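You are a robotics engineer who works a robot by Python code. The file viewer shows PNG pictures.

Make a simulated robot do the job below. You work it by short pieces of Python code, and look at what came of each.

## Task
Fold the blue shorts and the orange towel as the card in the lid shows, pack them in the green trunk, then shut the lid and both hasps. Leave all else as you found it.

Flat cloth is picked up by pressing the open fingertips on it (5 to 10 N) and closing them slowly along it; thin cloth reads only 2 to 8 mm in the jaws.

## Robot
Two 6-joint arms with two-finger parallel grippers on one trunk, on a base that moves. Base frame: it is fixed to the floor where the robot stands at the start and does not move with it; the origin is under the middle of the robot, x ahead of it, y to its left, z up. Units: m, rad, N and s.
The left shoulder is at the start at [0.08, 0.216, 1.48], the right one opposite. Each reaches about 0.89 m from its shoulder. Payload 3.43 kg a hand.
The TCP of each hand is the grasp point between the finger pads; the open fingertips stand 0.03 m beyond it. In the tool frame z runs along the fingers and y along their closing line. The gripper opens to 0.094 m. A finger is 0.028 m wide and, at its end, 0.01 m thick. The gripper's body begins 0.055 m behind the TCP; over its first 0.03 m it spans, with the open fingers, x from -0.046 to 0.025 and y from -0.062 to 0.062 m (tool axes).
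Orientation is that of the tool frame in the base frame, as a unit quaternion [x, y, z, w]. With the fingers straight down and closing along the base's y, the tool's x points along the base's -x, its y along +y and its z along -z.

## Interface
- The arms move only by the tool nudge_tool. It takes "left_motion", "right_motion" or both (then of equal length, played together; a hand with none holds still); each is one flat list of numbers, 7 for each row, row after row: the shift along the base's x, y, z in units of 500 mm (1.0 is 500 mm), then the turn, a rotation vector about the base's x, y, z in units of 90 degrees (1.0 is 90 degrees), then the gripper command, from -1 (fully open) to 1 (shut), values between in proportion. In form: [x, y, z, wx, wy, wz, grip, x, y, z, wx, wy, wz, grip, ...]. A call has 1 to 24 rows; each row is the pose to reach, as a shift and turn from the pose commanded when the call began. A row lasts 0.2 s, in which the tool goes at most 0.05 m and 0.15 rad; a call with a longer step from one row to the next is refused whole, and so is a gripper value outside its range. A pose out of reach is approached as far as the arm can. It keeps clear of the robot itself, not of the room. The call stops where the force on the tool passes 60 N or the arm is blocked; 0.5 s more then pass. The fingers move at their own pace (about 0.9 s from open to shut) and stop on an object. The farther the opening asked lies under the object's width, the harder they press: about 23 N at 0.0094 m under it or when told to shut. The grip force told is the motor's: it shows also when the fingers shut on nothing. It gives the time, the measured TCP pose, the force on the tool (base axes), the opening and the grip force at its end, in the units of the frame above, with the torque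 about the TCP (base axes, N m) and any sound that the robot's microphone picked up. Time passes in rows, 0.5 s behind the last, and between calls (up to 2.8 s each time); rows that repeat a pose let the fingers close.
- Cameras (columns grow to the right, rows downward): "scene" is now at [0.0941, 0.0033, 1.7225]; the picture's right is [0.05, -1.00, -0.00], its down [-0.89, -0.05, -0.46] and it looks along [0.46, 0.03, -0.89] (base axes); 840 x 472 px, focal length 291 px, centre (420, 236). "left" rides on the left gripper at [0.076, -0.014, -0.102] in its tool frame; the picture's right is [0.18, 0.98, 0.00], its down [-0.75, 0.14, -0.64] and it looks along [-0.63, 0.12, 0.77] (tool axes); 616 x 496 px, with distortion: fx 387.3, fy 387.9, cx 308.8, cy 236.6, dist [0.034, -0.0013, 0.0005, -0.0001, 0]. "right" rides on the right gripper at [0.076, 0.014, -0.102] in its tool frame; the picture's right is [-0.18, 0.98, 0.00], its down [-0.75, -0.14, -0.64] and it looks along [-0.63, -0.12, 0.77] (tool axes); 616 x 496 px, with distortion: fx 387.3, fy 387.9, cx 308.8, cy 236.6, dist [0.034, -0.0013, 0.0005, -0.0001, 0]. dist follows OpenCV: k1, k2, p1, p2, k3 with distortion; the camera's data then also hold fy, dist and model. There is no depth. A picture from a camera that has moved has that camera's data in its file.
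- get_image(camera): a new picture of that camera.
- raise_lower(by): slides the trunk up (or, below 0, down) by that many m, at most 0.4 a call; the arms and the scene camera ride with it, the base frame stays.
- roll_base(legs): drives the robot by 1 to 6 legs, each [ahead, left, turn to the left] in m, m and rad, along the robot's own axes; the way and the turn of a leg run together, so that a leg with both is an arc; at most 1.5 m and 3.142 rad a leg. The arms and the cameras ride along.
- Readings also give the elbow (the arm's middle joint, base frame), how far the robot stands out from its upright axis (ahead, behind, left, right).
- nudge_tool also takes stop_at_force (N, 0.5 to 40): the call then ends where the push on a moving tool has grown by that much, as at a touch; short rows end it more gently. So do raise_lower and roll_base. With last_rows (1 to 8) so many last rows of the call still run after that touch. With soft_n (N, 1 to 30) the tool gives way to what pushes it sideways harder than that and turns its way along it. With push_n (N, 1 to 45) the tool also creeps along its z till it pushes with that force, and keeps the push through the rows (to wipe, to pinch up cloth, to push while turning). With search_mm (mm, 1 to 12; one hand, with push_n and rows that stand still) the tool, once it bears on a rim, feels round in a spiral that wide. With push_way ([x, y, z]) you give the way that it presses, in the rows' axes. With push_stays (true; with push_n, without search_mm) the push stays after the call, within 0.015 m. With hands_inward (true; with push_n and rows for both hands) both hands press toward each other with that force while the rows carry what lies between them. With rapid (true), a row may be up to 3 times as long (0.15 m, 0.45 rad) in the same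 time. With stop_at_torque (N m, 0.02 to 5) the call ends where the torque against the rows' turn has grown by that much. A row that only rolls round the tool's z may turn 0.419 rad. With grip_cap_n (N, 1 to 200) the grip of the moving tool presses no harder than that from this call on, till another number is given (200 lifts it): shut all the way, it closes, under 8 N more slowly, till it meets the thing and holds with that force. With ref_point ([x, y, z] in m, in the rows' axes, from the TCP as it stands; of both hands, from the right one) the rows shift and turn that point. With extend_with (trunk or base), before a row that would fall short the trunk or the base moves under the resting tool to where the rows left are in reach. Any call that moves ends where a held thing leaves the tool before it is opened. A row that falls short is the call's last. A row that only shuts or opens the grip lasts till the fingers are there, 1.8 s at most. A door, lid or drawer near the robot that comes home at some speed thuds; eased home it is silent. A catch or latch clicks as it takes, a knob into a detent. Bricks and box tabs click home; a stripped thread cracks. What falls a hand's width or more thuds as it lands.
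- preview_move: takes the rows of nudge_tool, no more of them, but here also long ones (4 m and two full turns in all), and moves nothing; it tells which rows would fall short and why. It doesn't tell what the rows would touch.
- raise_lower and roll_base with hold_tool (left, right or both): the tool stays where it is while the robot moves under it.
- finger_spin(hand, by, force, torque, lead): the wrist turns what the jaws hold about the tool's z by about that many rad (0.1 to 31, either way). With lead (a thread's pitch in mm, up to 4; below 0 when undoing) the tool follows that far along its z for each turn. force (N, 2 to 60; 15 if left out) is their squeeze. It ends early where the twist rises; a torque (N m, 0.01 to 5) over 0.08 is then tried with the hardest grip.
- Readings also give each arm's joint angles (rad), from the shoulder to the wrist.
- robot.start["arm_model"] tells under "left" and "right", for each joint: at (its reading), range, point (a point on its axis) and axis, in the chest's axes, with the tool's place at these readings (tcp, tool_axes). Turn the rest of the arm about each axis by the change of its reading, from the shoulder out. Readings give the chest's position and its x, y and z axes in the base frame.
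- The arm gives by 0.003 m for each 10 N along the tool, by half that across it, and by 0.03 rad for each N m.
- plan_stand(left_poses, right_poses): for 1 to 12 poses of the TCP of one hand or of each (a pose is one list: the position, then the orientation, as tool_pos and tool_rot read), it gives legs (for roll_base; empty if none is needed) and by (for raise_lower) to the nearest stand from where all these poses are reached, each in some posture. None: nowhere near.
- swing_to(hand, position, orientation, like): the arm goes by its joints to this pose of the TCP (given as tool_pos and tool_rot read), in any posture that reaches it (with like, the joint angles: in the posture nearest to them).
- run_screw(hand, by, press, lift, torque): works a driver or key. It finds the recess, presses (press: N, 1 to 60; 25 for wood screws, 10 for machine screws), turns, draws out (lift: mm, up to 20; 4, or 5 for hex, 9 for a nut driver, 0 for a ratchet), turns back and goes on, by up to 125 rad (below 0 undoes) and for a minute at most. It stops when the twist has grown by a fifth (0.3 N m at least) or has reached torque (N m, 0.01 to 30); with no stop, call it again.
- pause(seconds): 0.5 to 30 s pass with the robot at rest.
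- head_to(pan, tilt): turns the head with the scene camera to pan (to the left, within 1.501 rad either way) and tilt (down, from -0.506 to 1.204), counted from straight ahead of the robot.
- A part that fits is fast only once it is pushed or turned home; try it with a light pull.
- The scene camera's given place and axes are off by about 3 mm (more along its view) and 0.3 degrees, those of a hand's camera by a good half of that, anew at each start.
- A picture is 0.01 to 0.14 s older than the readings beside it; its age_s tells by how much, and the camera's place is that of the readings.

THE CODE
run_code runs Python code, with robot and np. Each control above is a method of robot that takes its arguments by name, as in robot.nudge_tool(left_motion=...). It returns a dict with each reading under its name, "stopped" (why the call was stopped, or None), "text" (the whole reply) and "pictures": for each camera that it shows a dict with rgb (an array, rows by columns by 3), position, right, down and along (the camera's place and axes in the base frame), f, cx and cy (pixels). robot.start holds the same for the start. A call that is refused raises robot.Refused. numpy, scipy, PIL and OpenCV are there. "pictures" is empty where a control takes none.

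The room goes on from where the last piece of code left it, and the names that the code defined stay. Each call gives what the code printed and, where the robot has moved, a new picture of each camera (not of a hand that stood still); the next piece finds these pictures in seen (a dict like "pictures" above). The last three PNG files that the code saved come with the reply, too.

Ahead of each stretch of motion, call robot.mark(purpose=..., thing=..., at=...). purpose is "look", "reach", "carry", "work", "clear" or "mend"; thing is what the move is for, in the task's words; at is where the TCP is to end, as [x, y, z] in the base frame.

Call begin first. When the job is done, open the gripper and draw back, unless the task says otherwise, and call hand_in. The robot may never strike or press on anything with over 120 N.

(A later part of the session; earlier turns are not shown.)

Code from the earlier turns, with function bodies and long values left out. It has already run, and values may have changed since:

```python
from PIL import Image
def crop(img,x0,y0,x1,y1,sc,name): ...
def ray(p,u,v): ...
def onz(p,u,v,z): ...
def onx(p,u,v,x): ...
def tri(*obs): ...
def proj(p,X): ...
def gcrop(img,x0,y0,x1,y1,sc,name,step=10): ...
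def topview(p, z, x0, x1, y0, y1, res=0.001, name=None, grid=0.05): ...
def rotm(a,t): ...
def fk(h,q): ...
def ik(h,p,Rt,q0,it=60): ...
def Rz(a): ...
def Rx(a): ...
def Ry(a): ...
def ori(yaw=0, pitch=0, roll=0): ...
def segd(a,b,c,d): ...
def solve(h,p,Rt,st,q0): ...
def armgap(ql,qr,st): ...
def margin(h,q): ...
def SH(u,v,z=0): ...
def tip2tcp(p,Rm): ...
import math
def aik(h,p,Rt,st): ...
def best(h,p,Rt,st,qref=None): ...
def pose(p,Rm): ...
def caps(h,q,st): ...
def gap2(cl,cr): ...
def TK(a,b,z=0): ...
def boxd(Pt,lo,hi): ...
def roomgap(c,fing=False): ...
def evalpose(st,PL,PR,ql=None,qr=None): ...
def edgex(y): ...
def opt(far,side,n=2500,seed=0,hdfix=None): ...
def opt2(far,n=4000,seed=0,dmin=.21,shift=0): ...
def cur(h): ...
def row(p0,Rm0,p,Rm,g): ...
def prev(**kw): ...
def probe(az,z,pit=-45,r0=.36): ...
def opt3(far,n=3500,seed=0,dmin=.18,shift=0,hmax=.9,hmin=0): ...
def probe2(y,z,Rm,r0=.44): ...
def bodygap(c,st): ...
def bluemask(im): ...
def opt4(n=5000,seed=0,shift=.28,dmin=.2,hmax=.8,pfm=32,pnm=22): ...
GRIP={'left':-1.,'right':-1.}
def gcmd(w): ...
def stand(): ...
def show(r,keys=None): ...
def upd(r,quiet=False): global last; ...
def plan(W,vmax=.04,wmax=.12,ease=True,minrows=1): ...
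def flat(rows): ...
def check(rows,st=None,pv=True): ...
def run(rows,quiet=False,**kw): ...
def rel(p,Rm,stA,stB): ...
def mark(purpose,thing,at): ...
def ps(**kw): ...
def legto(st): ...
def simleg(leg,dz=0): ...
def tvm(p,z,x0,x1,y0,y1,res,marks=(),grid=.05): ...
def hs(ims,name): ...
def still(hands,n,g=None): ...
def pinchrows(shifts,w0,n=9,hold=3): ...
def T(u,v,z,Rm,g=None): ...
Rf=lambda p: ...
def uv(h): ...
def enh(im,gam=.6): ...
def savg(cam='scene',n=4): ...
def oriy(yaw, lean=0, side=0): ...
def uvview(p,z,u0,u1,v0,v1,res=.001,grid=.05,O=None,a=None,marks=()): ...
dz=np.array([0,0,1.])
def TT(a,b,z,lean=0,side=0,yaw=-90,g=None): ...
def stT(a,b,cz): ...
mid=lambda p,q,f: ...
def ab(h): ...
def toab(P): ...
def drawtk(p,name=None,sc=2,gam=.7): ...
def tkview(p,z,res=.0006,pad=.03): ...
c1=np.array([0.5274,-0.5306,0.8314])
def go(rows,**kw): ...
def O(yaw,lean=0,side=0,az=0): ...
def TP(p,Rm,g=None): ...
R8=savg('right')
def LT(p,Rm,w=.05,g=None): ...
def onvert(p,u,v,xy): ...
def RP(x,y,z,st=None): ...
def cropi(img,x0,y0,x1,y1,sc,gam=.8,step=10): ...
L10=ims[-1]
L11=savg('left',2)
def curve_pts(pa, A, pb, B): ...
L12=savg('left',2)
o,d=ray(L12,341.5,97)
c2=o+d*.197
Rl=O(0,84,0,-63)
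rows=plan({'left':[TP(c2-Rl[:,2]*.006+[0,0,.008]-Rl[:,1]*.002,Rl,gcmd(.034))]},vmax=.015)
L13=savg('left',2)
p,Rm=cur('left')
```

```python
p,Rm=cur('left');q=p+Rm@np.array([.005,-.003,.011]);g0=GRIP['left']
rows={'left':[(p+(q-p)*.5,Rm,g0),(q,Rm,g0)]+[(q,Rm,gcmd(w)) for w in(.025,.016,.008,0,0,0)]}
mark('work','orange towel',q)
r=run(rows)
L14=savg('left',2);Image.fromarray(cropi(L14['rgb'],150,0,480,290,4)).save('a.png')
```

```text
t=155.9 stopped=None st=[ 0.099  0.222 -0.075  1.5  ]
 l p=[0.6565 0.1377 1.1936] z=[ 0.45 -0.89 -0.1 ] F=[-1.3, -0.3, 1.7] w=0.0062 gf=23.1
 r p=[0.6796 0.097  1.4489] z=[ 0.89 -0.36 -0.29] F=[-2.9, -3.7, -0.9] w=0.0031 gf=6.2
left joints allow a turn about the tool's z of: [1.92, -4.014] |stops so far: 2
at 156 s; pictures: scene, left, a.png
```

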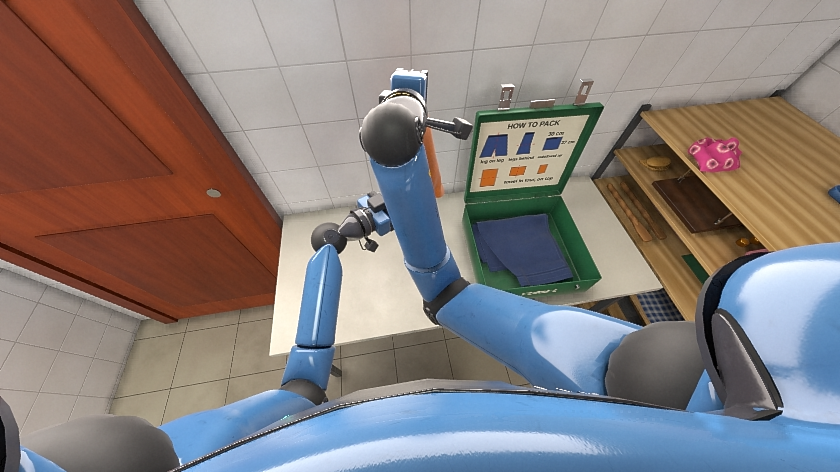

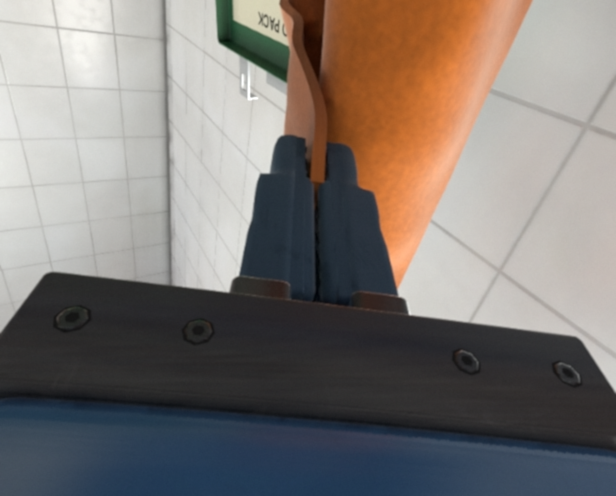

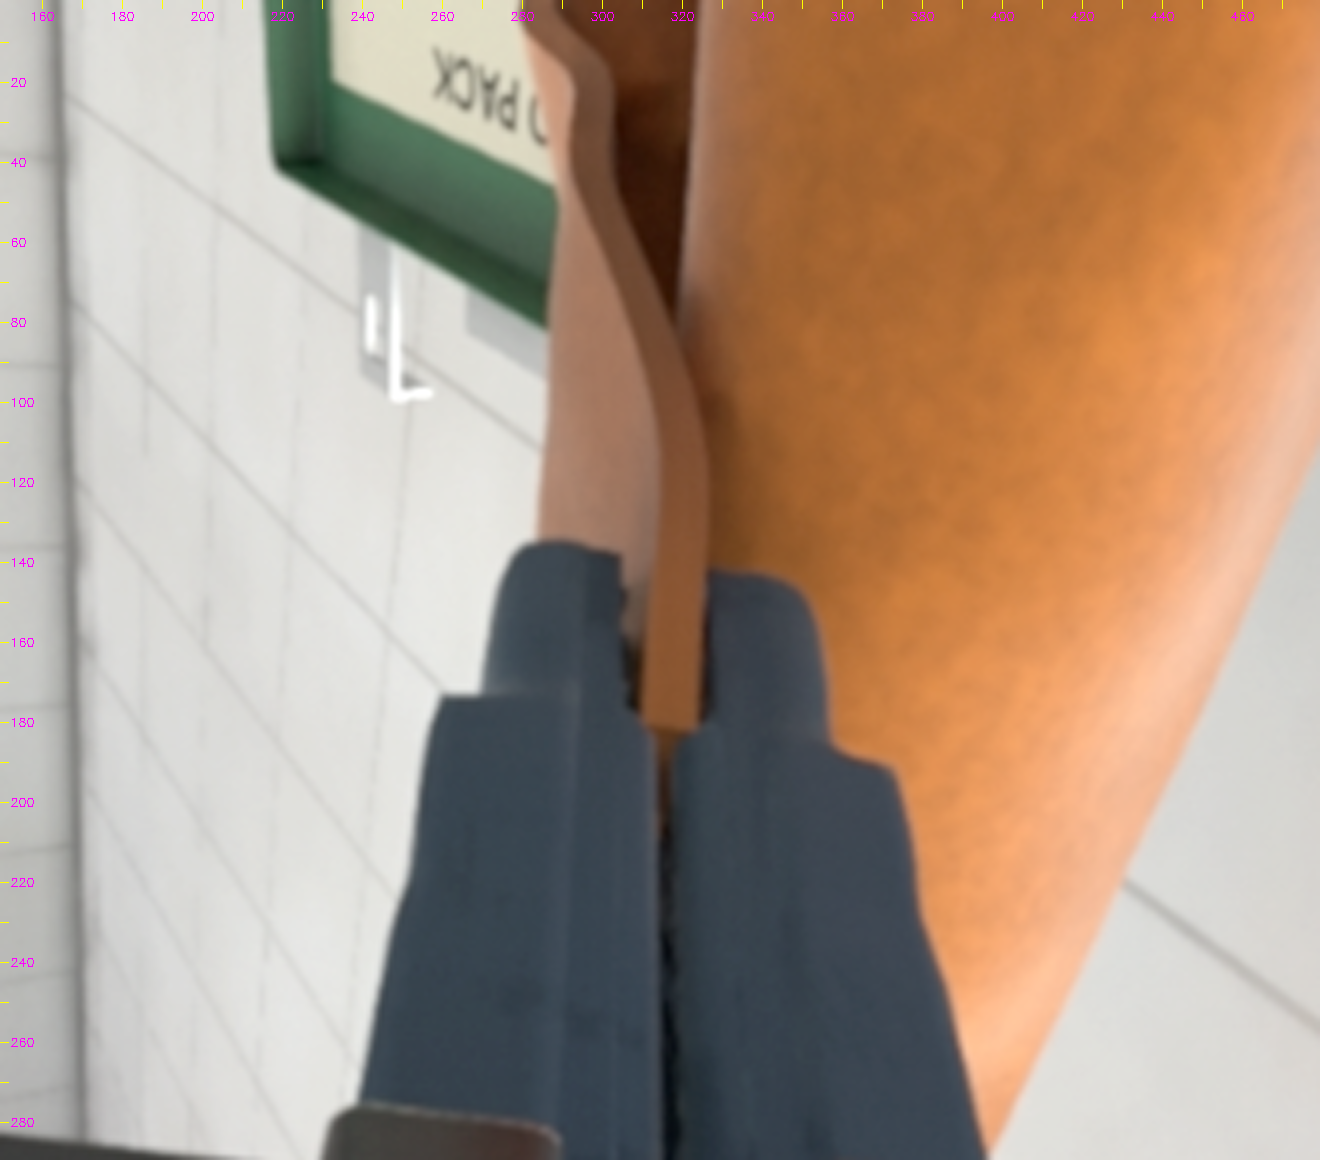

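```python
AZ=-4.
W={'left':[TP([.665,.21,1.215],O(-28,72,-5,-45)),TP([.65,.31,1.26],O(-60,56,-7,-24)),TP([.632,.372,1.295],O(-90,42,-7,AZ))],
   'right':[TP([.695,.09,1.41],O(32,67,8,-16)),TP([.665,.10,1.35],O(-32,56,22,-9)),TP([.614,.12,1.295],O(-90,44,36,AZ))]}
rows=plan(W,vmax=.03,wmax=.14)
tipd=lambda rows:[round(float(np.linalg.norm(a[0]+.03*a[1][:,2]-b[0]-.03*b[1][:,2])),3) for a,b in zip(rows['left'],rows['right'])]
print(tipd(rows));check(rows)
```

```text
[0.251, 0.248, 0.244, 0.241, 0.238, 0.235, 0.233, 0.231, 0.229, 0.227, 0.225, 0.224, 0.223, 0.224, 0.225, 0.227, 0.23, 0.232, 0.235, 0.238, 0.241, 0.244, 0.247, 0.25, 0.252, 0.253]
rows 26 room L (0.308, 'table', 'cam', '0') R (0.239, 'lid', 'body', '15') arms (0.134, 'body', 'fore', '0') margin {'left': -1.0, 'right': 0.12} jump 0.13
preview: left hand would fall short: row 12, 13 (row 12: joint 5 at its end (1 is at the shoulder); short by 0.009 m and 0.052 rad; no clear posture reaches the last pose from here; it does with the base -0.071 m ahead and 0.071 to the left; it does with the tool turned by [-0.157, -0.175, -0.105] rad about the base axes; with extend_with the robot looks for a place from which the rows are in reach)
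at 156 s; pictures: scene
```

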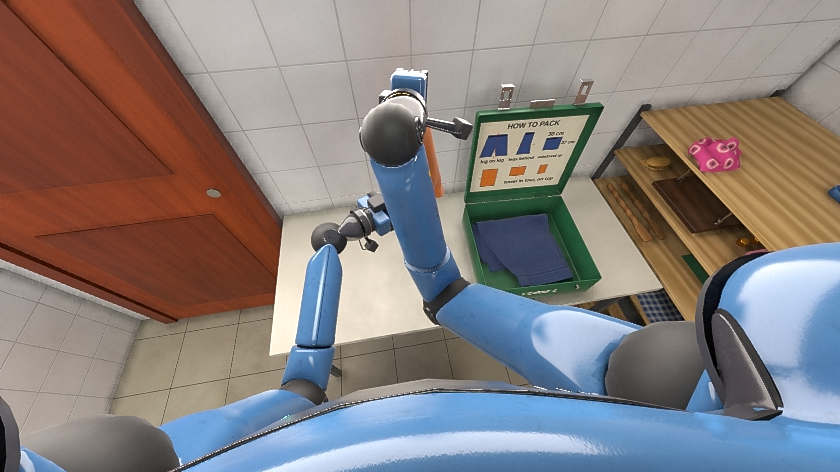

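```python
W={'left':[TP([.665,.21,1.215],O(-28,76,-5,-45)),TP([.65,.31,1.26],O(-60,66,-7,-24)),TP([.635,.374,1.29],O(-90,56,-7,AZ))],
   'right':[TP([.695,.09,1.41],O(32,68,8,-16)),TP([.665,.10,1.35],O(-32,61,22,-9)),TP([.617,.12,1.29],O(-90,56,36,AZ))]}
rows=plan(W,vmax=.03,wmax=.145);print(tipd(rows)[-3:])
mark('work','orange towel',rows['left'][-1][0])
r=go(rows)
Sx=savg();Image.fromarray(cropi(Sx['rgb'],260,110,500,330,5)).save('a.png')
```

```text
[0.251, 0.253, 0.255]
rows 24 room L (0.308, 'table', 'cam', '0') R (0.241, 'lid', 'body', '14') arms (0.135, 'body', 'fore', '0') margin {'left': -1.0, 'right': 0.12} jump 0.14
NOT RUN: left hand would fall short: row 23, 24 (row 23: joint 3 at its end (1 is at the shoulder); short by 0.007 m and 0.052 rad; no clear posture reaches the last pose from here; it does with the base 0.0 m ahead and 0.1 to the left; it does with the tool turned by [-0.14, -0.175, -0.14] rad about the base axes; with extend_with the robot looks for a place from which the rows are in reach)
at 156 s; pictures: scene, a.png
```

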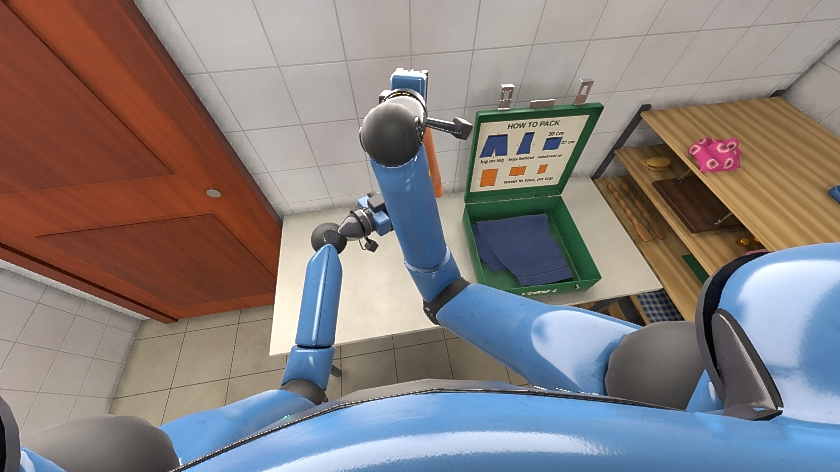

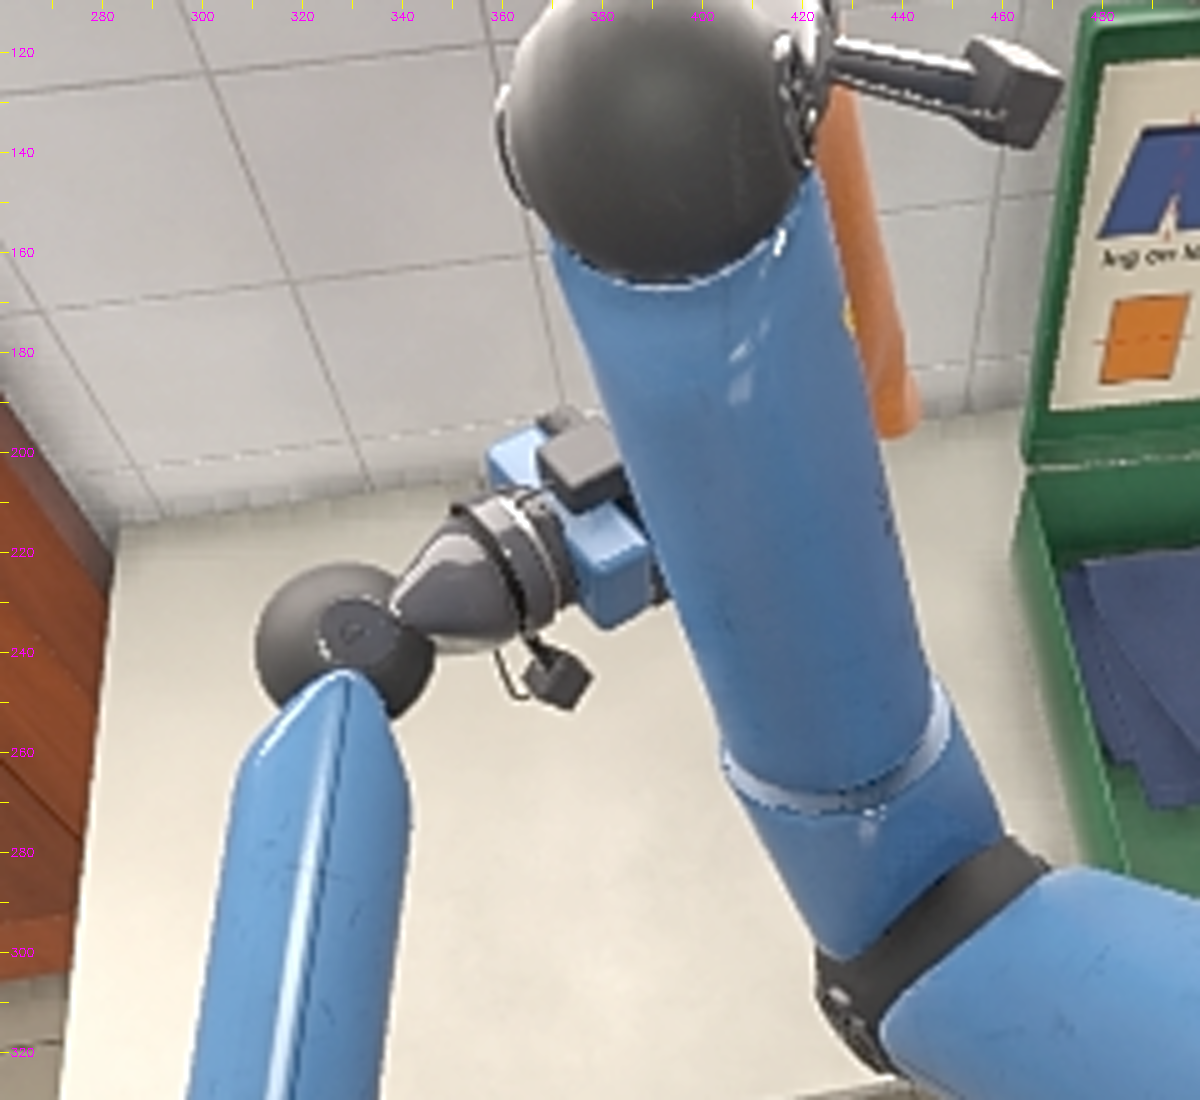

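```python
W={'left':[TP([.675,.21,1.215],O(-28,74,-5,-45)),TP([.675,.31,1.255],O(-60,62,-7,-24)),TP([.675,.368,1.28],O(-90,51,-7,AZ))],
   'right':[TP([.70,.09,1.41],O(32,68,8,-16)),TP([.68,.10,1.345],O(-32,59,22,-9)),TP([.657,.114,1.28],O(-90,51,36,AZ))]}
rows=plan(W,vmax=.03,wmax=.145);print(tipd(rows)[-3:])
r=go(rows)
Sx=savg();Image.fromarray(cropi(Sx['rgb'],260,110,500,330,5)).save('a.png')
```

```text
[0.251, 0.253, 0.255]
rows 24 room L (0.308, 'table', 'cam', '0') R (0.211, 'lid', 'body', '23') arms (0.135, 'body', 'fore', '0') margin {'left': 0.14, 'right': 0.19} jump 0.14
t=161.2 stopped=None st=[ 0.099  0.222 -0.075  1.5  ]
 l p=[0.6519 0.3726 1.299 ] z=[ 0.76 -0.18 -0.63] F=[-0.5, 2.6, -0.2] w=0.0055 gf=22.5
 r p=[0.6367 0.0977 1.2958] z=[ 0.67  0.54 -0.51] F=[-1.9, -0.2, -1.8] w=0.0031 gf=6.7
left joints allow a turn about the tool's z of: [1.396, -4.538] |right joints allow a turn about the tool's z of: [1.222, -4.538] |stops so far: 2
at 164 s; pictures: scene, right, left, a.png
```

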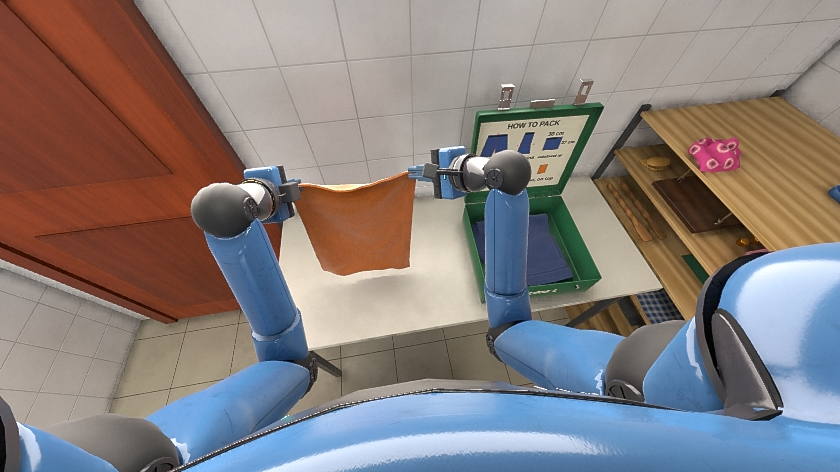

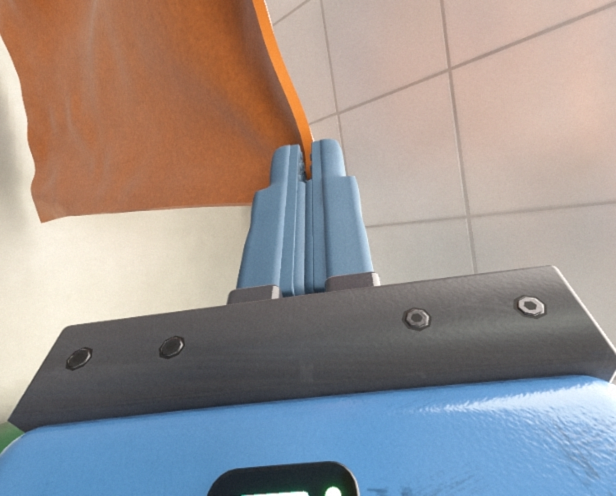

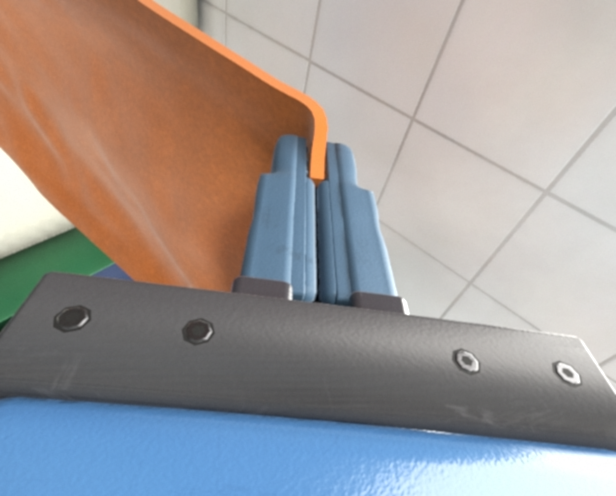

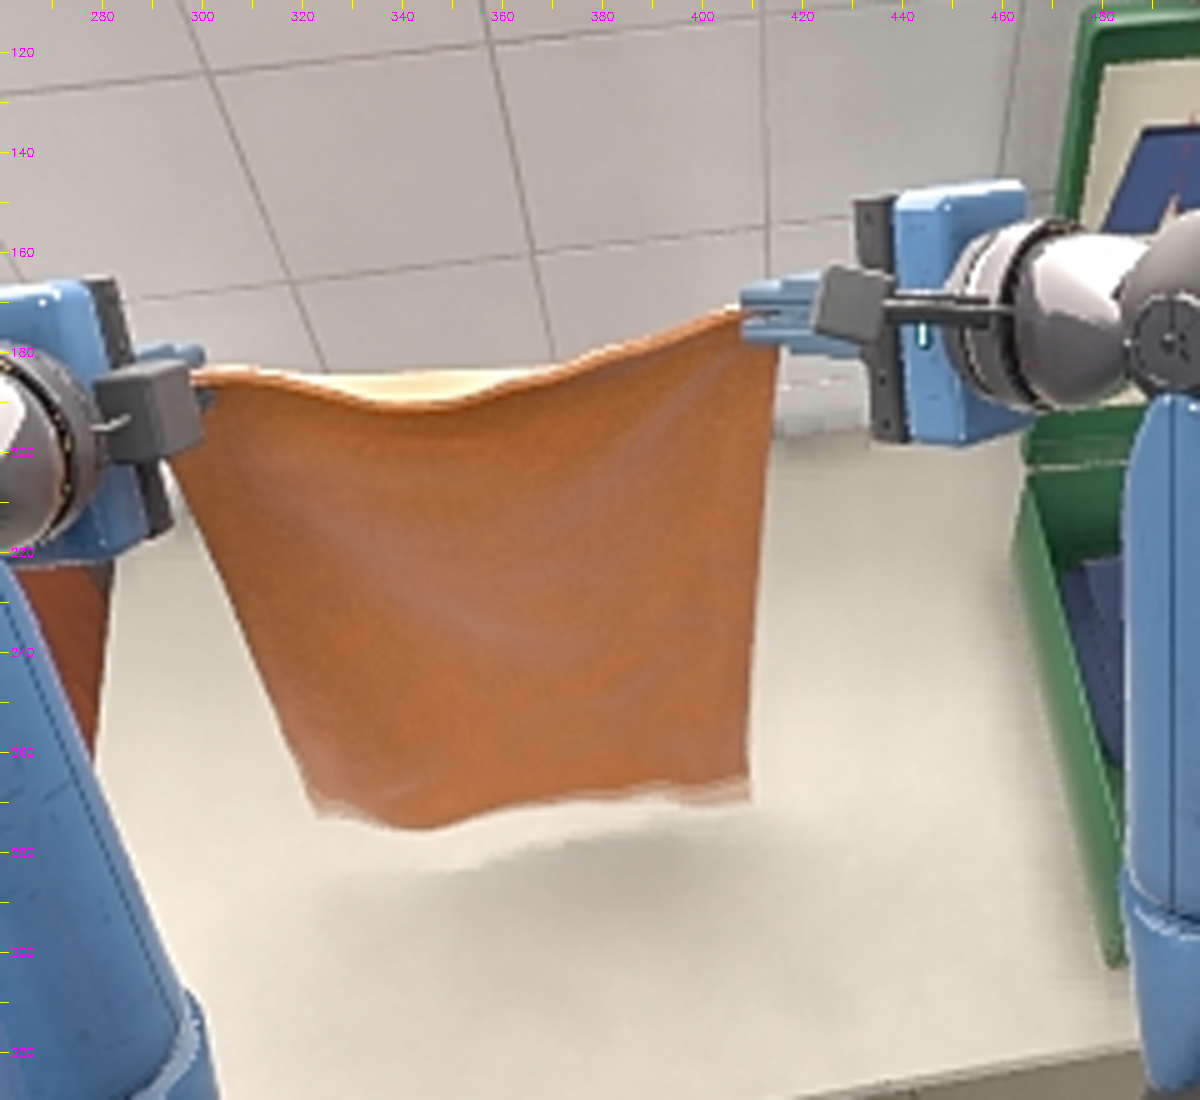

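```python
Sx=robot.get_image(camera='scene')['pictures']['scene'];Rx_=robot.get_image(camera='right')['pictures']['right']
hs([cropi(Sx['rgb'],300,240,430,290,6),cropi(Rx_['rgb'],10,190,90,250,6)],'a.png')
def orange(im):
    f=im.astype(float);return (f[...,0]-f[...,2]>55)&(f[...,0]>1.35*f[...,1])&(f[...,1]>1.25*f[...,2])
m=orange(Sx['rgb']);m[:,430:]=0;m[:,:290]=0;ys,xs=np.nonzero(m);i=np.argmax(xs+ys*1.2);br_=(xs[i]+.5,ys[i]+.5);i=np.argmax(-xs+ys*1.2);bl_=(xs[i]-.5,ys[i]+.5)
m=orange(Rx_['rgb']);m[:,100:]=0;m[:150]=0;ys,xs=np.nonzero(m);i=np.argmax(-xs+ys*2);q=(xs[i],ys[i])
X,e=tri((Sx,*br_),(Rx_,*q));print(br_,bl_,q,X,e);print(onz(Sx,*bl_,X[2]))
```

```text
(np.float64(408.5), np.float64(266.5)) (np.float64(323.5), np.float64(272.5)) (np.int64(41), np.int64(221)) [0.6567 0.1379 0.8275] [0.002866941769497202, 0.0028669417694972073]
[0.7013 0.434  0.8275]
at 164 s; pictures: a.png
```

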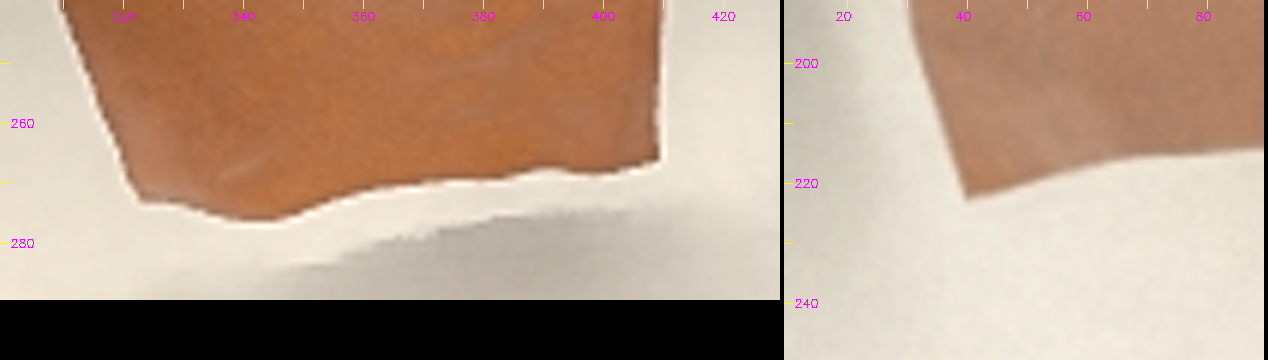

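```python
tip=lambda h:cur(h)[0]+.03*cur(h)[1][:,2]
tl,tr=tip('left'),tip('right');print(tl,tr)
for t in(tl,tr):print(proj(Sx,[t,[t[0],t[1],1.05],[t[0],t[1],.83]]),proj(Rx_,[t[0],t[1],.83]))
for z in(.81,.83,.85,.87):print(z,onz(Sx,409.5,266,z),onz(Rx_,40,222,z),onz(Sx,323,273,z))
```

```text
[0.6746 0.3673 1.2802] [0.6568 0.1139 1.2805]
[[296.8014 185.8636]
 [325.9045 241.7996]
 [343.2343 275.1076]] [[ 1.9316 19.6258]]
[[413.5095 172.5876]
 [414.9988 230.2605]
 [415.895  264.9629]] [[ 47.6789 237.8984]]
0.81 [0.6678 0.1354 0.81  ] [0.6577 0.1352 0.81  ] [0.7093 0.4402 0.81  ]
0.83 [0.6578 0.1368 0.83  ] [0.6538 0.1341 0.83  ] [0.6984 0.4351 0.83  ]
0.85 [0.6478 0.1383 0.85  ] [0.65   0.1331 0.85  ] [0.6874 0.4301 0.85  ]
0.87 [0.6377 0.1398 0.87  ] [0.6462 0.132  0.87  ] [0.6765 0.4251 0.87  ]
at 164 s; pictures: none, as the robot has not moved
```

```python
Ua=Rz(np.radians(AZ))[:,0];Va=Rz(np.radians(AZ))[:,1]
def pair(xc,z,ln,sp=.261,dl=-.012,yc=None,sideR=38,g=None):
    c=np.array([.666,.241,0])+Ua*(xc-.666)+(Va*yc if yc else 0)
    return TP(c+Va*sp/2+[0,0,z+dl],O(-90,ln,-7,AZ),g),TP(c-Va*sp/2+[0,0,z],O(-90,ln,sideR,AZ),g)
def pw(lst):return {'left':[a for a,b in lst],'right':[b for a,b in lst]}
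W=pw([pair(.635,1.258,47),pair(.64,1.238,46),pair(.69,1.197,45),pair(.79,1.107,45),pair(.89,1.017,47)])
rows=plan(W,vmax=.02)
mark('work','orange towel',rows['left'][-1][0])
r=go(rows)
Sx=savg();Image.fromarray(cropi(Sx['rgb'],290,160,470,320,6)).save('a.png')
```

```text
rows 22 room L (0.127, 'wall', 'body', '21') R (0.053, 'lid', 'fore', '21') arms (0.228, 'body', 'cam', '0') margin {'left': 0.09, 'right': 0.08} jump 0.17
t=169.5 stopped=None st=[ 0.1    0.222 -0.075  1.5  ]
 l p=[0.8774 0.3615 1.0251] z=[ 0.71 -0.17 -0.68] F=[-1.0, 2.0, -0.1] w=0.0055 gf=22.7
 r p=[0.8626 0.077  1.0324] z=[ 0.62  0.57 -0.54] F=[-1.3, -2.4, -1.1] w=0.0031 gf=6.3
left joints allow a turn about the tool's z of: [1.222, -4.712] |right joints allow a turn about the tool's z of: [2.269, -3.665] |stops so far: 2
at 170 s; pictures: scene, right, left, a.png
```

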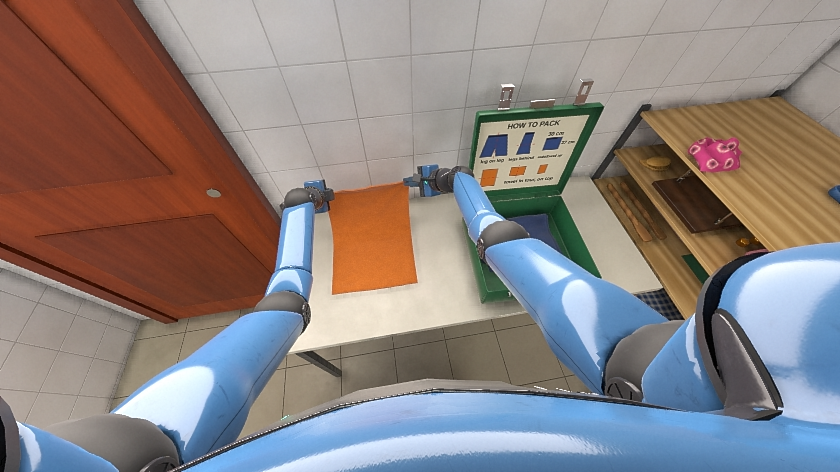

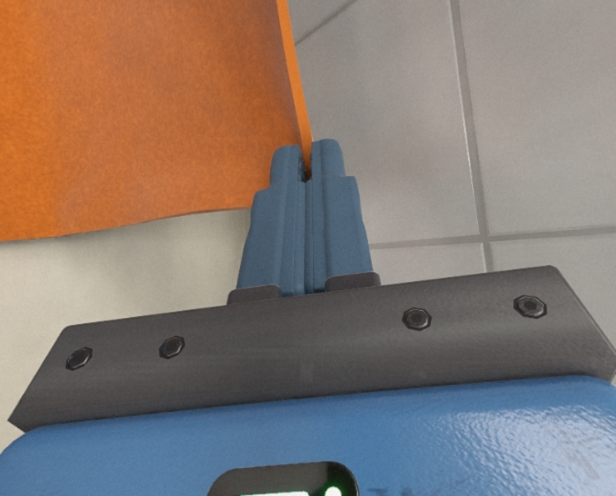

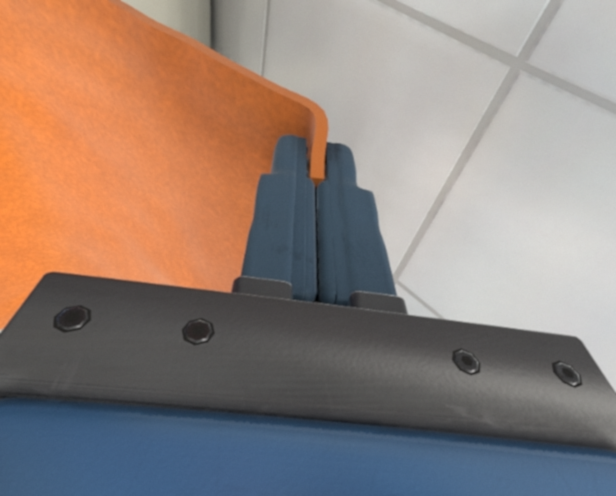

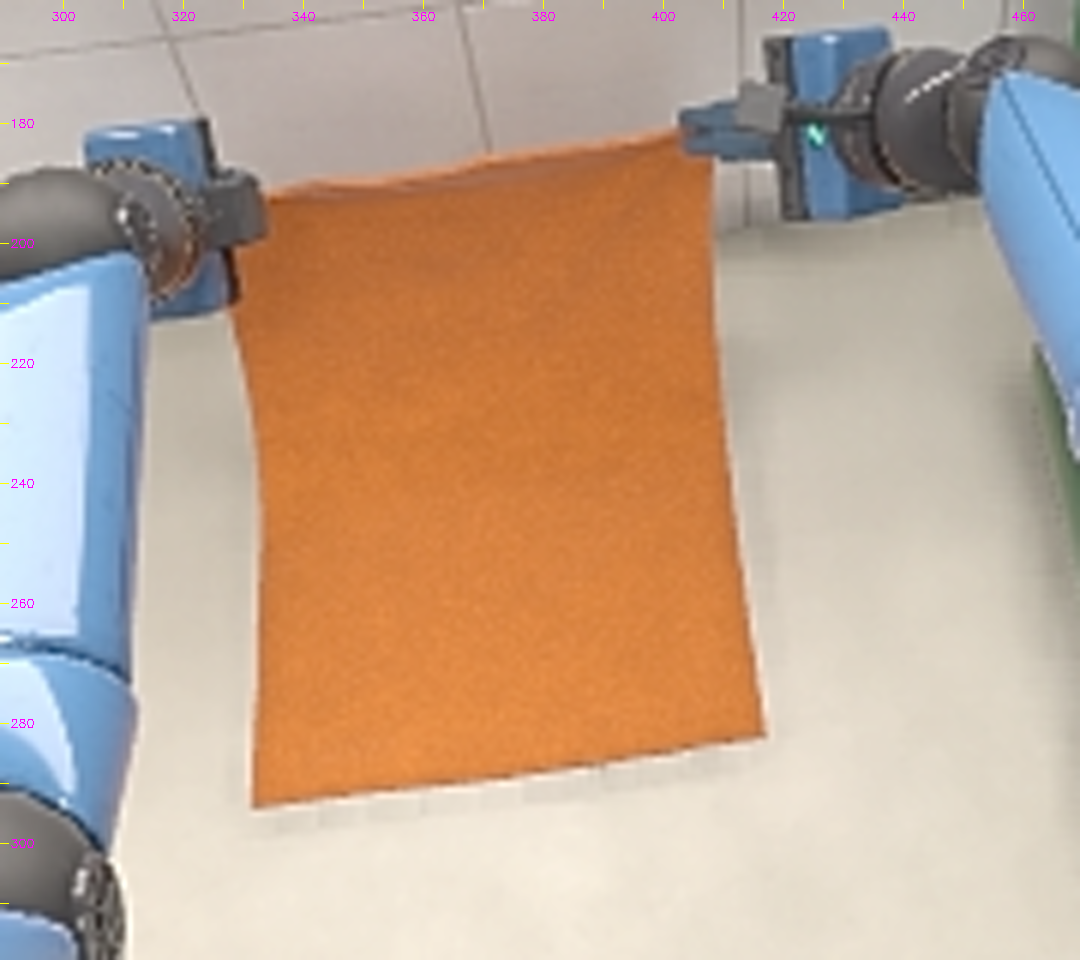

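```python
cL=onz(Sx,331.5,293.7,.804);cR=onz(Sx,417.2,282.2,.804);print(cL,cR,np.linalg.norm(cL-cR))
e=(cL-cR)/np.linalg.norm(cL-cR);Ub=np.array([e[1],-e[0],0]);AZ2=np.degrees(math.atan2(Ub[1],Ub[0]));print(AZ2, onz(Sx,333,245,.804),onz(Sx,412,245,.804))
def pair2(u,z,lnL,lnR,sideR,g=None,dl=0):
    return (TP(cL-e*.014+Ub*(u+.003)+[0,0,z-.804+dl],O(-90,lnL,-7,AZ2),g),TP(cR+e*.018+Ub*(u-.003)+[0,0,z-.804],O(-90,lnR,sideR,AZ2),g))
print(tip('left')-cL,tip('right')-cR)
W=pw([pair2(.175,.995,47,46,37,dl=-.008),pair2(.105,.947,47,44,35,dl=-.005),pair2(.05,.885,47,42,34),pair2(.02,.826,47,40,33)])
rows=plan(W,vmax=.022);print(tipd(rows));check(rows)
```

```text
[0.6271 0.417  0.804 ] [0.603  0.1216 0.804 ] 0.2964086294888149
-4.667522235463053 [0.8224 0.3992 0.804 ] [0.7556 0.1076 0.804 ]
[ 0.2717 -0.0607  0.2007] [ 0.2782 -0.0274  0.2123]
[0.263, 0.264, 0.264, 0.264, 0.265, 0.265, 0.265, 0.265, 0.265, 0.265, 0.264, 0.264, 0.264, 0.264, 0.264, 0.264, 0.264, 0.264]
rows 18 room L (0.036, 'table', 'body', '17') R (0.031, 'table', 'body', '17') arms (0.227, 'body', 'cam', '17') margin {'left': 0.58, 'right': 0.16} jump 0.18
preview: every row is in reach
at 170 s; pictures: scene
```

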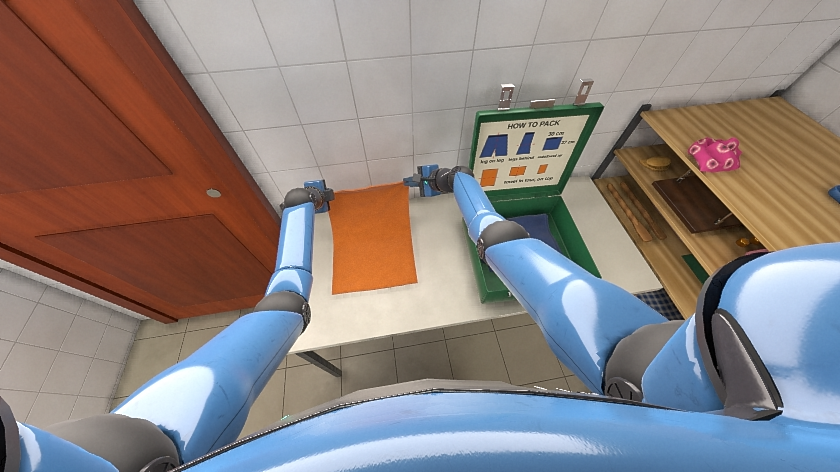

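```python
mark('work','orange towel',rows['left'][-1][0])
r=run(rows)
Sx=savg();Image.fromarray(cropi(Sx['rgb'],290,190,470,330,6)).save('a.png')
```

```text
t=174.1 stopped=None st=[ 0.099  0.222 -0.075  1.5  ]
 l p=[0.6272 0.4063 0.8464] z=[ 0.72 -0.18 -0.67] F=[0.1, 1.0, 0.9] w=0.0055 gf=21.8
 r p=[0.6038 0.1235 0.8456] z=[ 0.58  0.5  -0.64] F=[-1.3, -2.7, 0.7] w=0.0031 gf=6.5
left joints allow a turn about the tool's z of: [0.873, -5.061] |right joints allow a turn about the tool's z of: [2.094, -3.84] |stops so far: 2
at 174 s; pictures: scene, right, left, a.png
```

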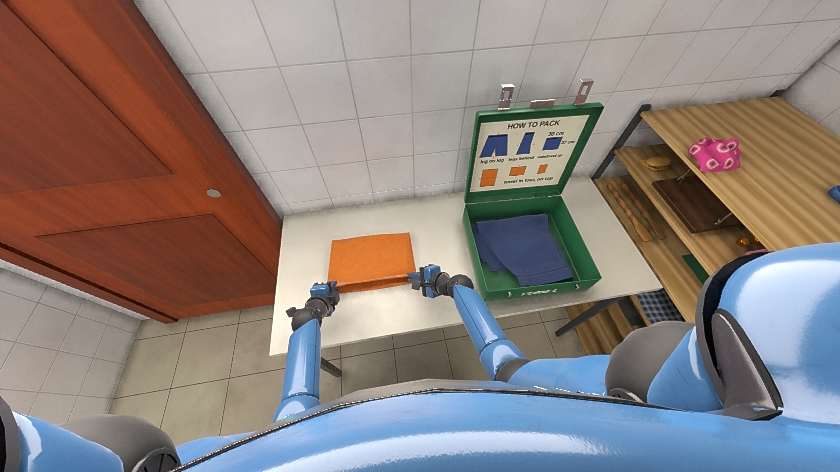

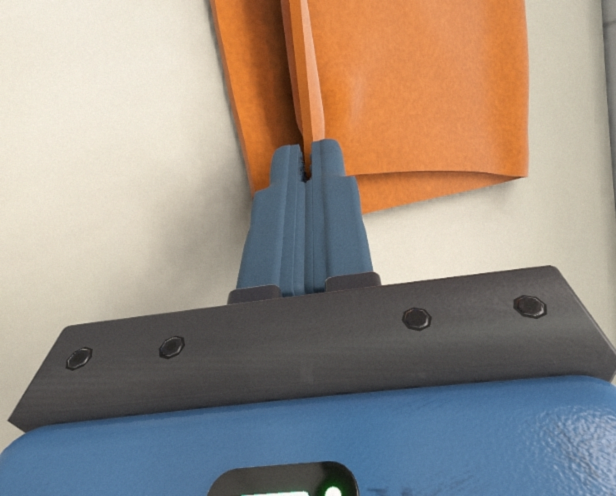

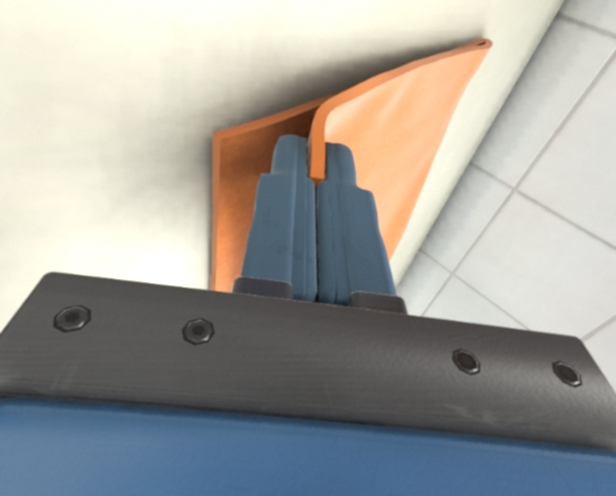

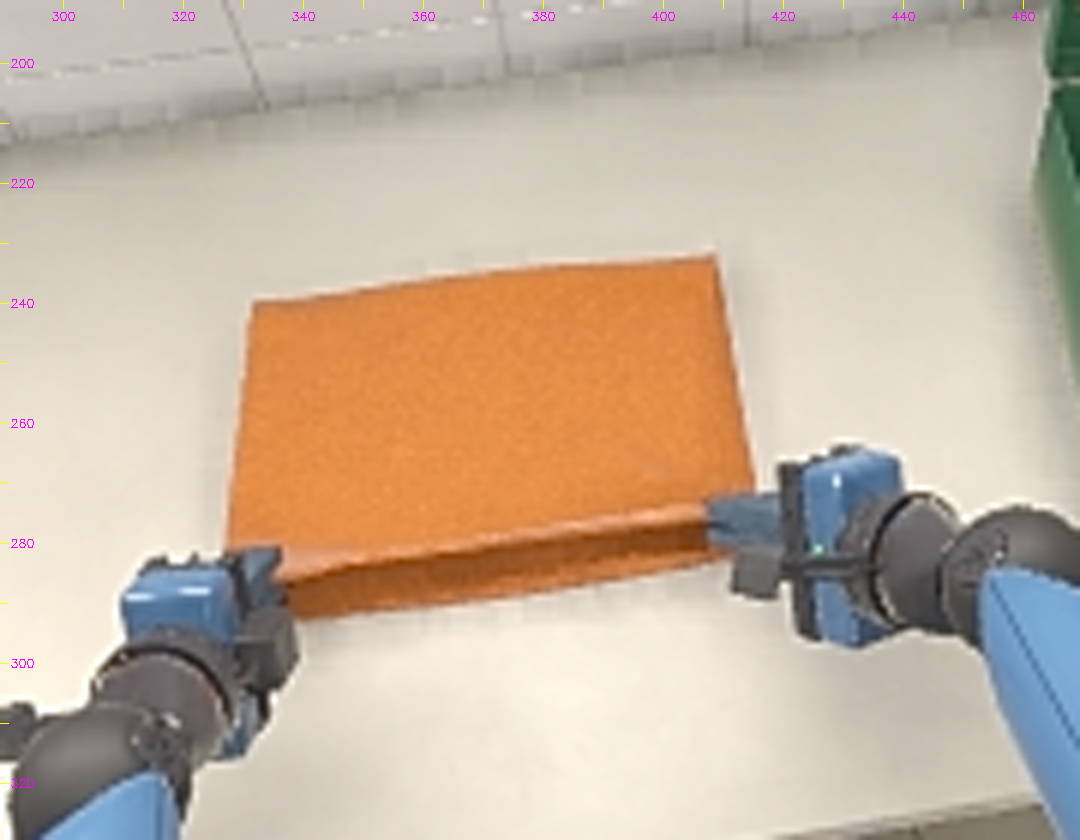

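```python
Lx=seen['left'];Rx_=seen['right']
f=lambda P:np.array([(P-cR)@Ub,(P-cR)@e,P[2]])
print('lower left corner',f(onz(Lx,214,132,.804)),'fold end',f(onz(Lx,490,42,.806)))
print('right: lower near edge',f(onz(Rx_,212,5,.804)),f(onz(Rx_,252,195,.804)),'lower side',f(onz(Rx_,365,213,.803)),f(onz(Rx_,500,181,.803)),'fold end',f(onz(Rx_,527,177,.808)))
for h,px in(('left',(318,179)),('right',(307,178))):
    p,Rm=cur(h);o,d=ray(seen[h],*px);t=((p-o)@Rm[:,1])/(d@Rm[:,1]);print(h,'tip',f(tip(h)),'ray',[ (Rm.T@(o+d*k-p)).round(3) for k in(.125,.135)])
```

```text
lower left corner [-0.0058  0.2956  0.804 ] fold end [0.2222 0.293  0.806 ]
right: lower near edge [-0.0009  0.0867  0.804 ] [0.0022 0.0119 0.804 ] lower side [ 0.0643 -0.0053  0.803 ] [ 0.1892 -0.0026  0.803 ] fold end [ 0.2144 -0.0031  0.808 ]
left tip [0.0229 0.2822 0.8262] ray [array([0.012, 0.001, 0.003]), array([0.007, 0.002, 0.011])]
right tip [0.0167 0.0184 0.8263] ray [array([0.012, 0.002, 0.003]), array([0.007, 0.001, 0.012])]
at 174 s; pictures: none, as the robot has not moved
```

```python
rows={}
g2=gcmd(.022)
W={}
for h in('left','right'):
    p,Rm=cur(h);zt=Rm[:,2].copy();zt[2]=0;zt/=np.linalg.norm(zt)
    p1=p+Rm[:,1]*.009
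    W[h]=[(p1-zt*.012+dz*.001,Rm,g2),(p1-zt*.045+dz*.006,Rm,g2),(p1-zt*.06+dz*.05,Rm,g2)]
rows=plan(W,vmax=.016)
rows={h:[(cur(h)[0]+cur(h)[1][:,1]*.005,cur(h)[1],g2),(cur(h)[0]+cur(h)[1][:,1]*.009,cur(h)[1],g2),(cur(h)[0]+cur(h)[1][:,1]*.009,cur(h)[1],g2)]+[(p,Rm,g2) for p,Rm,g in rows[h][1:]] for h in rows}
mark('clear','orange towel',rows['left'][-1][0])
r=go(rows)
Sx=savg();hs([uvview(Sx,.808,-.05,.28,-.05,.35,.0005,O=cR,a=np.radians(AZ2))],'a.png')
def TW_(u,v,z):return cR+Ub*u+e*v+np.array([0,0,z-.004])
out=[]
for bx in(.10,.16,.22):
 for by in(.05,.13,.222):
  for cz in(1.38,1.44,1.5):
   for pf,pn in((0,20),(8,25),(0,25),(12,30),(5,20)):
    for far in('left','right'):
     st=(bx,by,-.075,cz);F=TP(TW_(.187,.148,.01),ori(AZ2,pf));N=TP(TW_(.035,.148,.012),ori(AZ2,pn))
     ev,i=evalpose(st,*((F[:2],N[:2]) if far=='left' else (N[:2],F[:2])))
     if ev>0:out.append((round(ev,3),far,st,pf,pn,round(i['g'][0],3),*map(str,i['g'][1:]),np.round(i['m'],2)))
for o in sorted(out,key=lambda o:-o[0])[:14]:print(o)
```

```text
rows 10 room L (0.039, 'table', 'body', '0') R (0.034, 'table', 'body', '0') arms (0.226, 'body', 'cam', '1') margin {'left': 0.83, 'right': 0.7} jump 0.07
t=176.5 stopped=None st=[ 0.099  0.222 -0.075  1.5  ]
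 l p=[0.5749 0.42   0.9028] z=[ 0.72 -0.17 -0.68] F=[-1.0, 1.0, -0.1] w=0.0222 gf=0.1
 r p=[0.5651 0.0833 0.9009] z=[ 0.58  0.5  -0.64] F=[-3.7, -4.6, -1.5] w=0.0222 gf=0.1
left joints allow a turn about the tool's z of: [0.873, -5.061] |right joints allow a turn about the tool's z of: [1.92, -3.84] |stops so far: 2
(0.048, 'right', (0.22, 0.222, -0.075, 1.38), 0, 20, np.float64(0.051), 'fore', 'fore', array([0.58, 0.17]))
(0.045, 'right', (0.22, 0.222, -0.075, 1.38), 0, 25, np.float64(0.06), 'body', 'cam', array([0.65, 0.17]))
(np.float64(0.039), 'left', (0.22, 0.13, -0.075, 1.5), 0, 20, np.float64(0.045), 'fore', 'fore', array([0.13, 0.26]))
(np.float64(0.039), 'left', (0.22, 0.13, -0.075, 1.5), 0, 25, np.float64(0.06), 'cam', 'body', array([0.13, 0.28]))
(np.float64(0.039), 'right', (0.22, 0.222, -0.075, 1.38), 8, 25, np.float64(0.039), 'body', 'cam', array([0.65, 0.4 ]))
(np.float64(0.038), 'right', (0.22, 0.222, -0.075, 1.38), 12, 30, np.float64(0.038), 'body', 'cam', array([0.64, 0.5 ]))
(np.float64(0.038), 'right', (0.22, 0.222, -0.075, 1.44), 12, 30, np.float64(0.038), 'body', 'cam', array([0.85, 0.16]))
(np.float64(0.036), 'right', (0.22, 0.222, -0.075, 1.38), 5, 20, np.float64(0.036), 'fore', 'fore', array([0.58, 0.32]))
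(np.float64(0.032), 'left', (0.16, 0.222, -0.075, 1.44), 8, 25, np.float64(0.032), 'fore', 'fore', array([0.12, 0.84]))
(0.028, 'left', (0.16, 0.222, -0.075, 1.44), 12, 30, np.float64(0.029), 'fore', 'fore', array([0.23, 0.9 ]))
(np.float64(0.027), 'left', (0.22, 0.13, -0.075, 1.5), 12, 30, np.float64(0.027), 'fore', 'fore', array([0.44, 0.27]))
(np.float64(0.025), 'left', (0.22, 0.13, -0.075, 1.5), 8, 25, np.float64(0.025), 'fore', 'fore', array([0.35, 0.28]))
(np.float64(0.024), 'left', (0.1, 0.222, -0.075, 1.38), 12, 30, np.float64(0.024), 'fore', 'fore', array([0.09, 0.8 ]))
(np.float64(0.023), 'right', (0.22, 0.13, -0.075, 1.38), 12, 30, np.float64(0.038), 'body', 'cam', array([0.56, 0.08]))
at 177 s; pictures: scene, right, left, a.png
```

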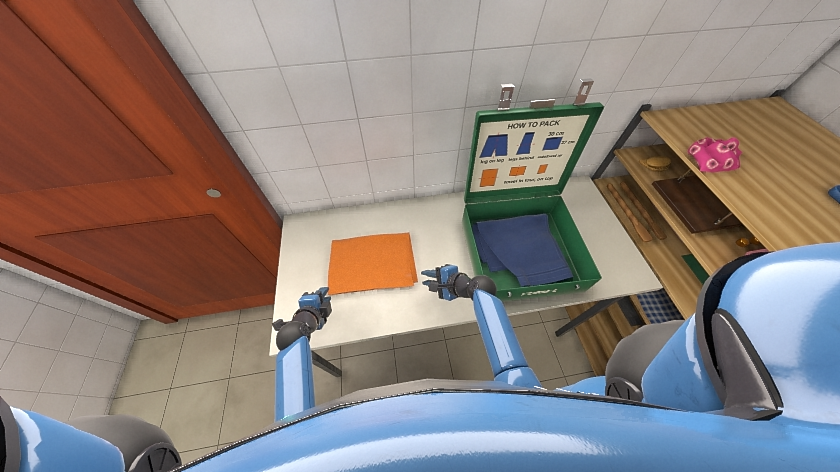

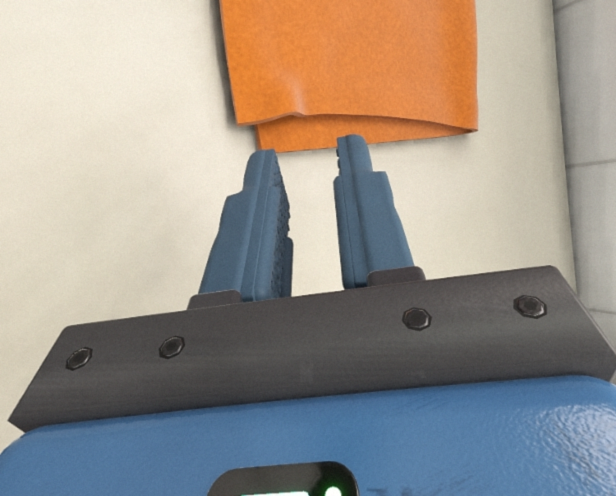

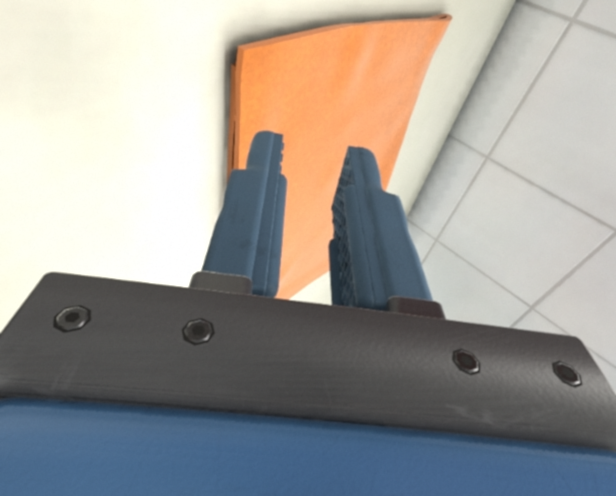

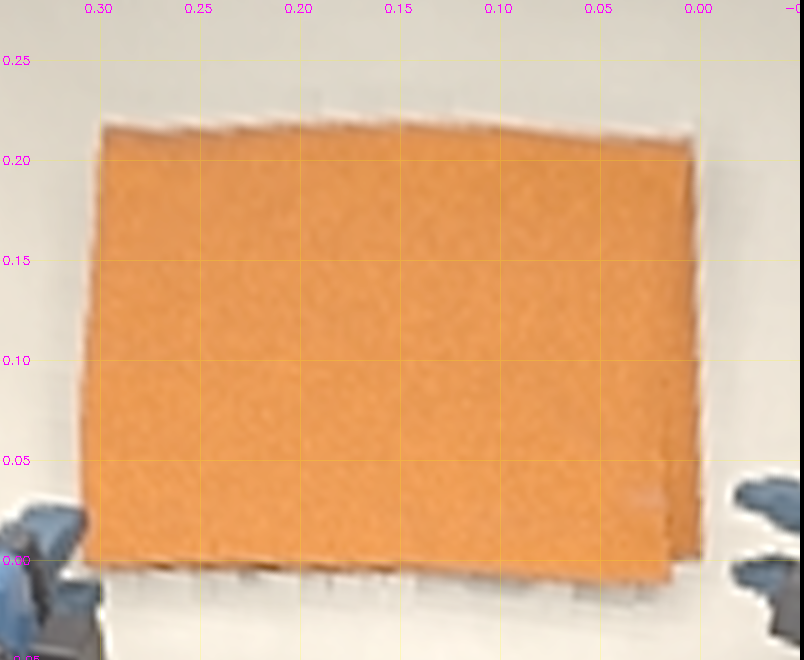

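```python
G4=gcmd(.075);vm=.153
Rf_=ori(AZ2,1);Rn_=ori(AZ2,21)
F=TP(TW_(.184,vm,.016),Rf_,G4);N=TP(TW_(.032,vm,.02),Rn_,G4)
mark('reach','orange towel',F[0])
leg=legto((.22,.222,stand()[2]));print(simleg(leg));upd(robot.roll_base(legs=[leg]),True)
up=np.array([0,0,.115])
rows=plan({'right':[TP(TW_(.16,.06,.125),O(-45,18,14,AZ2),gcmd(.05)),(F[0]+up,Rf_,G4)],'left':[TP(TW_(.03,.24,.125),O(-45,32,-3,AZ2),gcmd(.05)),(N[0]+up,Rn_,G4)]},wmax=.14)
r=go(rows)
if r and not r['stopped']:upd(robot.raise_lower(by=-.11))
print(f(tip('left')),f(tip('right')))
```

```text
(0.07025404964988624, 'tkF', np.str_('wrist'), 'right', np.float64(0.0))
rows 14 room L (0.1, 'table', 'body', '0') R (0.093, 'tkL', 'wrist', '0') arms (0.049, 'body', 'cam', '12') margin {'left': 0.59, 'right': 0.17} jump 0.27
t=182.0 stopped=None st=[ 0.219  0.223 -0.075  1.5  ]
 l p=[0.6393 0.2721 0.962 ] z=[ 0.36 -0.03 -0.93] F=[0.2, 1.1, 0.1] w=0.0741 gf=0.1
 r p=[0.8007 0.259  0.9599] z=[ 0.01 -0.01 -1.  ] F=[-2.5, -0.7, -0.9] w=0.0753 gf=0.0
left joints allow a turn about the tool's z of: [3.316, -2.443] |right joints allow a turn about the tool's z of: [2.443, -3.491] |stops so far: 2
t=183.8 stopped=None st=[ 0.218  0.223 -0.075  1.39 ]
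 l p=[0.6392 0.272  0.8521] z=[ 0.35 -0.03 -0.93] F=[-1.0, 0.7, 0.6] w=0.0741 gf=0.0
 r p=[0.8002 0.2586 0.8504] z=[ 0.01 -0.   -1.  ] F=[-2.0, -1.6, 0.8] w=0.0753 gf=0.1
stops so far: 2
[0.0345 0.1529 0.8241] [0.1858 0.1525 0.8204]
at 184 s; pictures: scene, right, left
```

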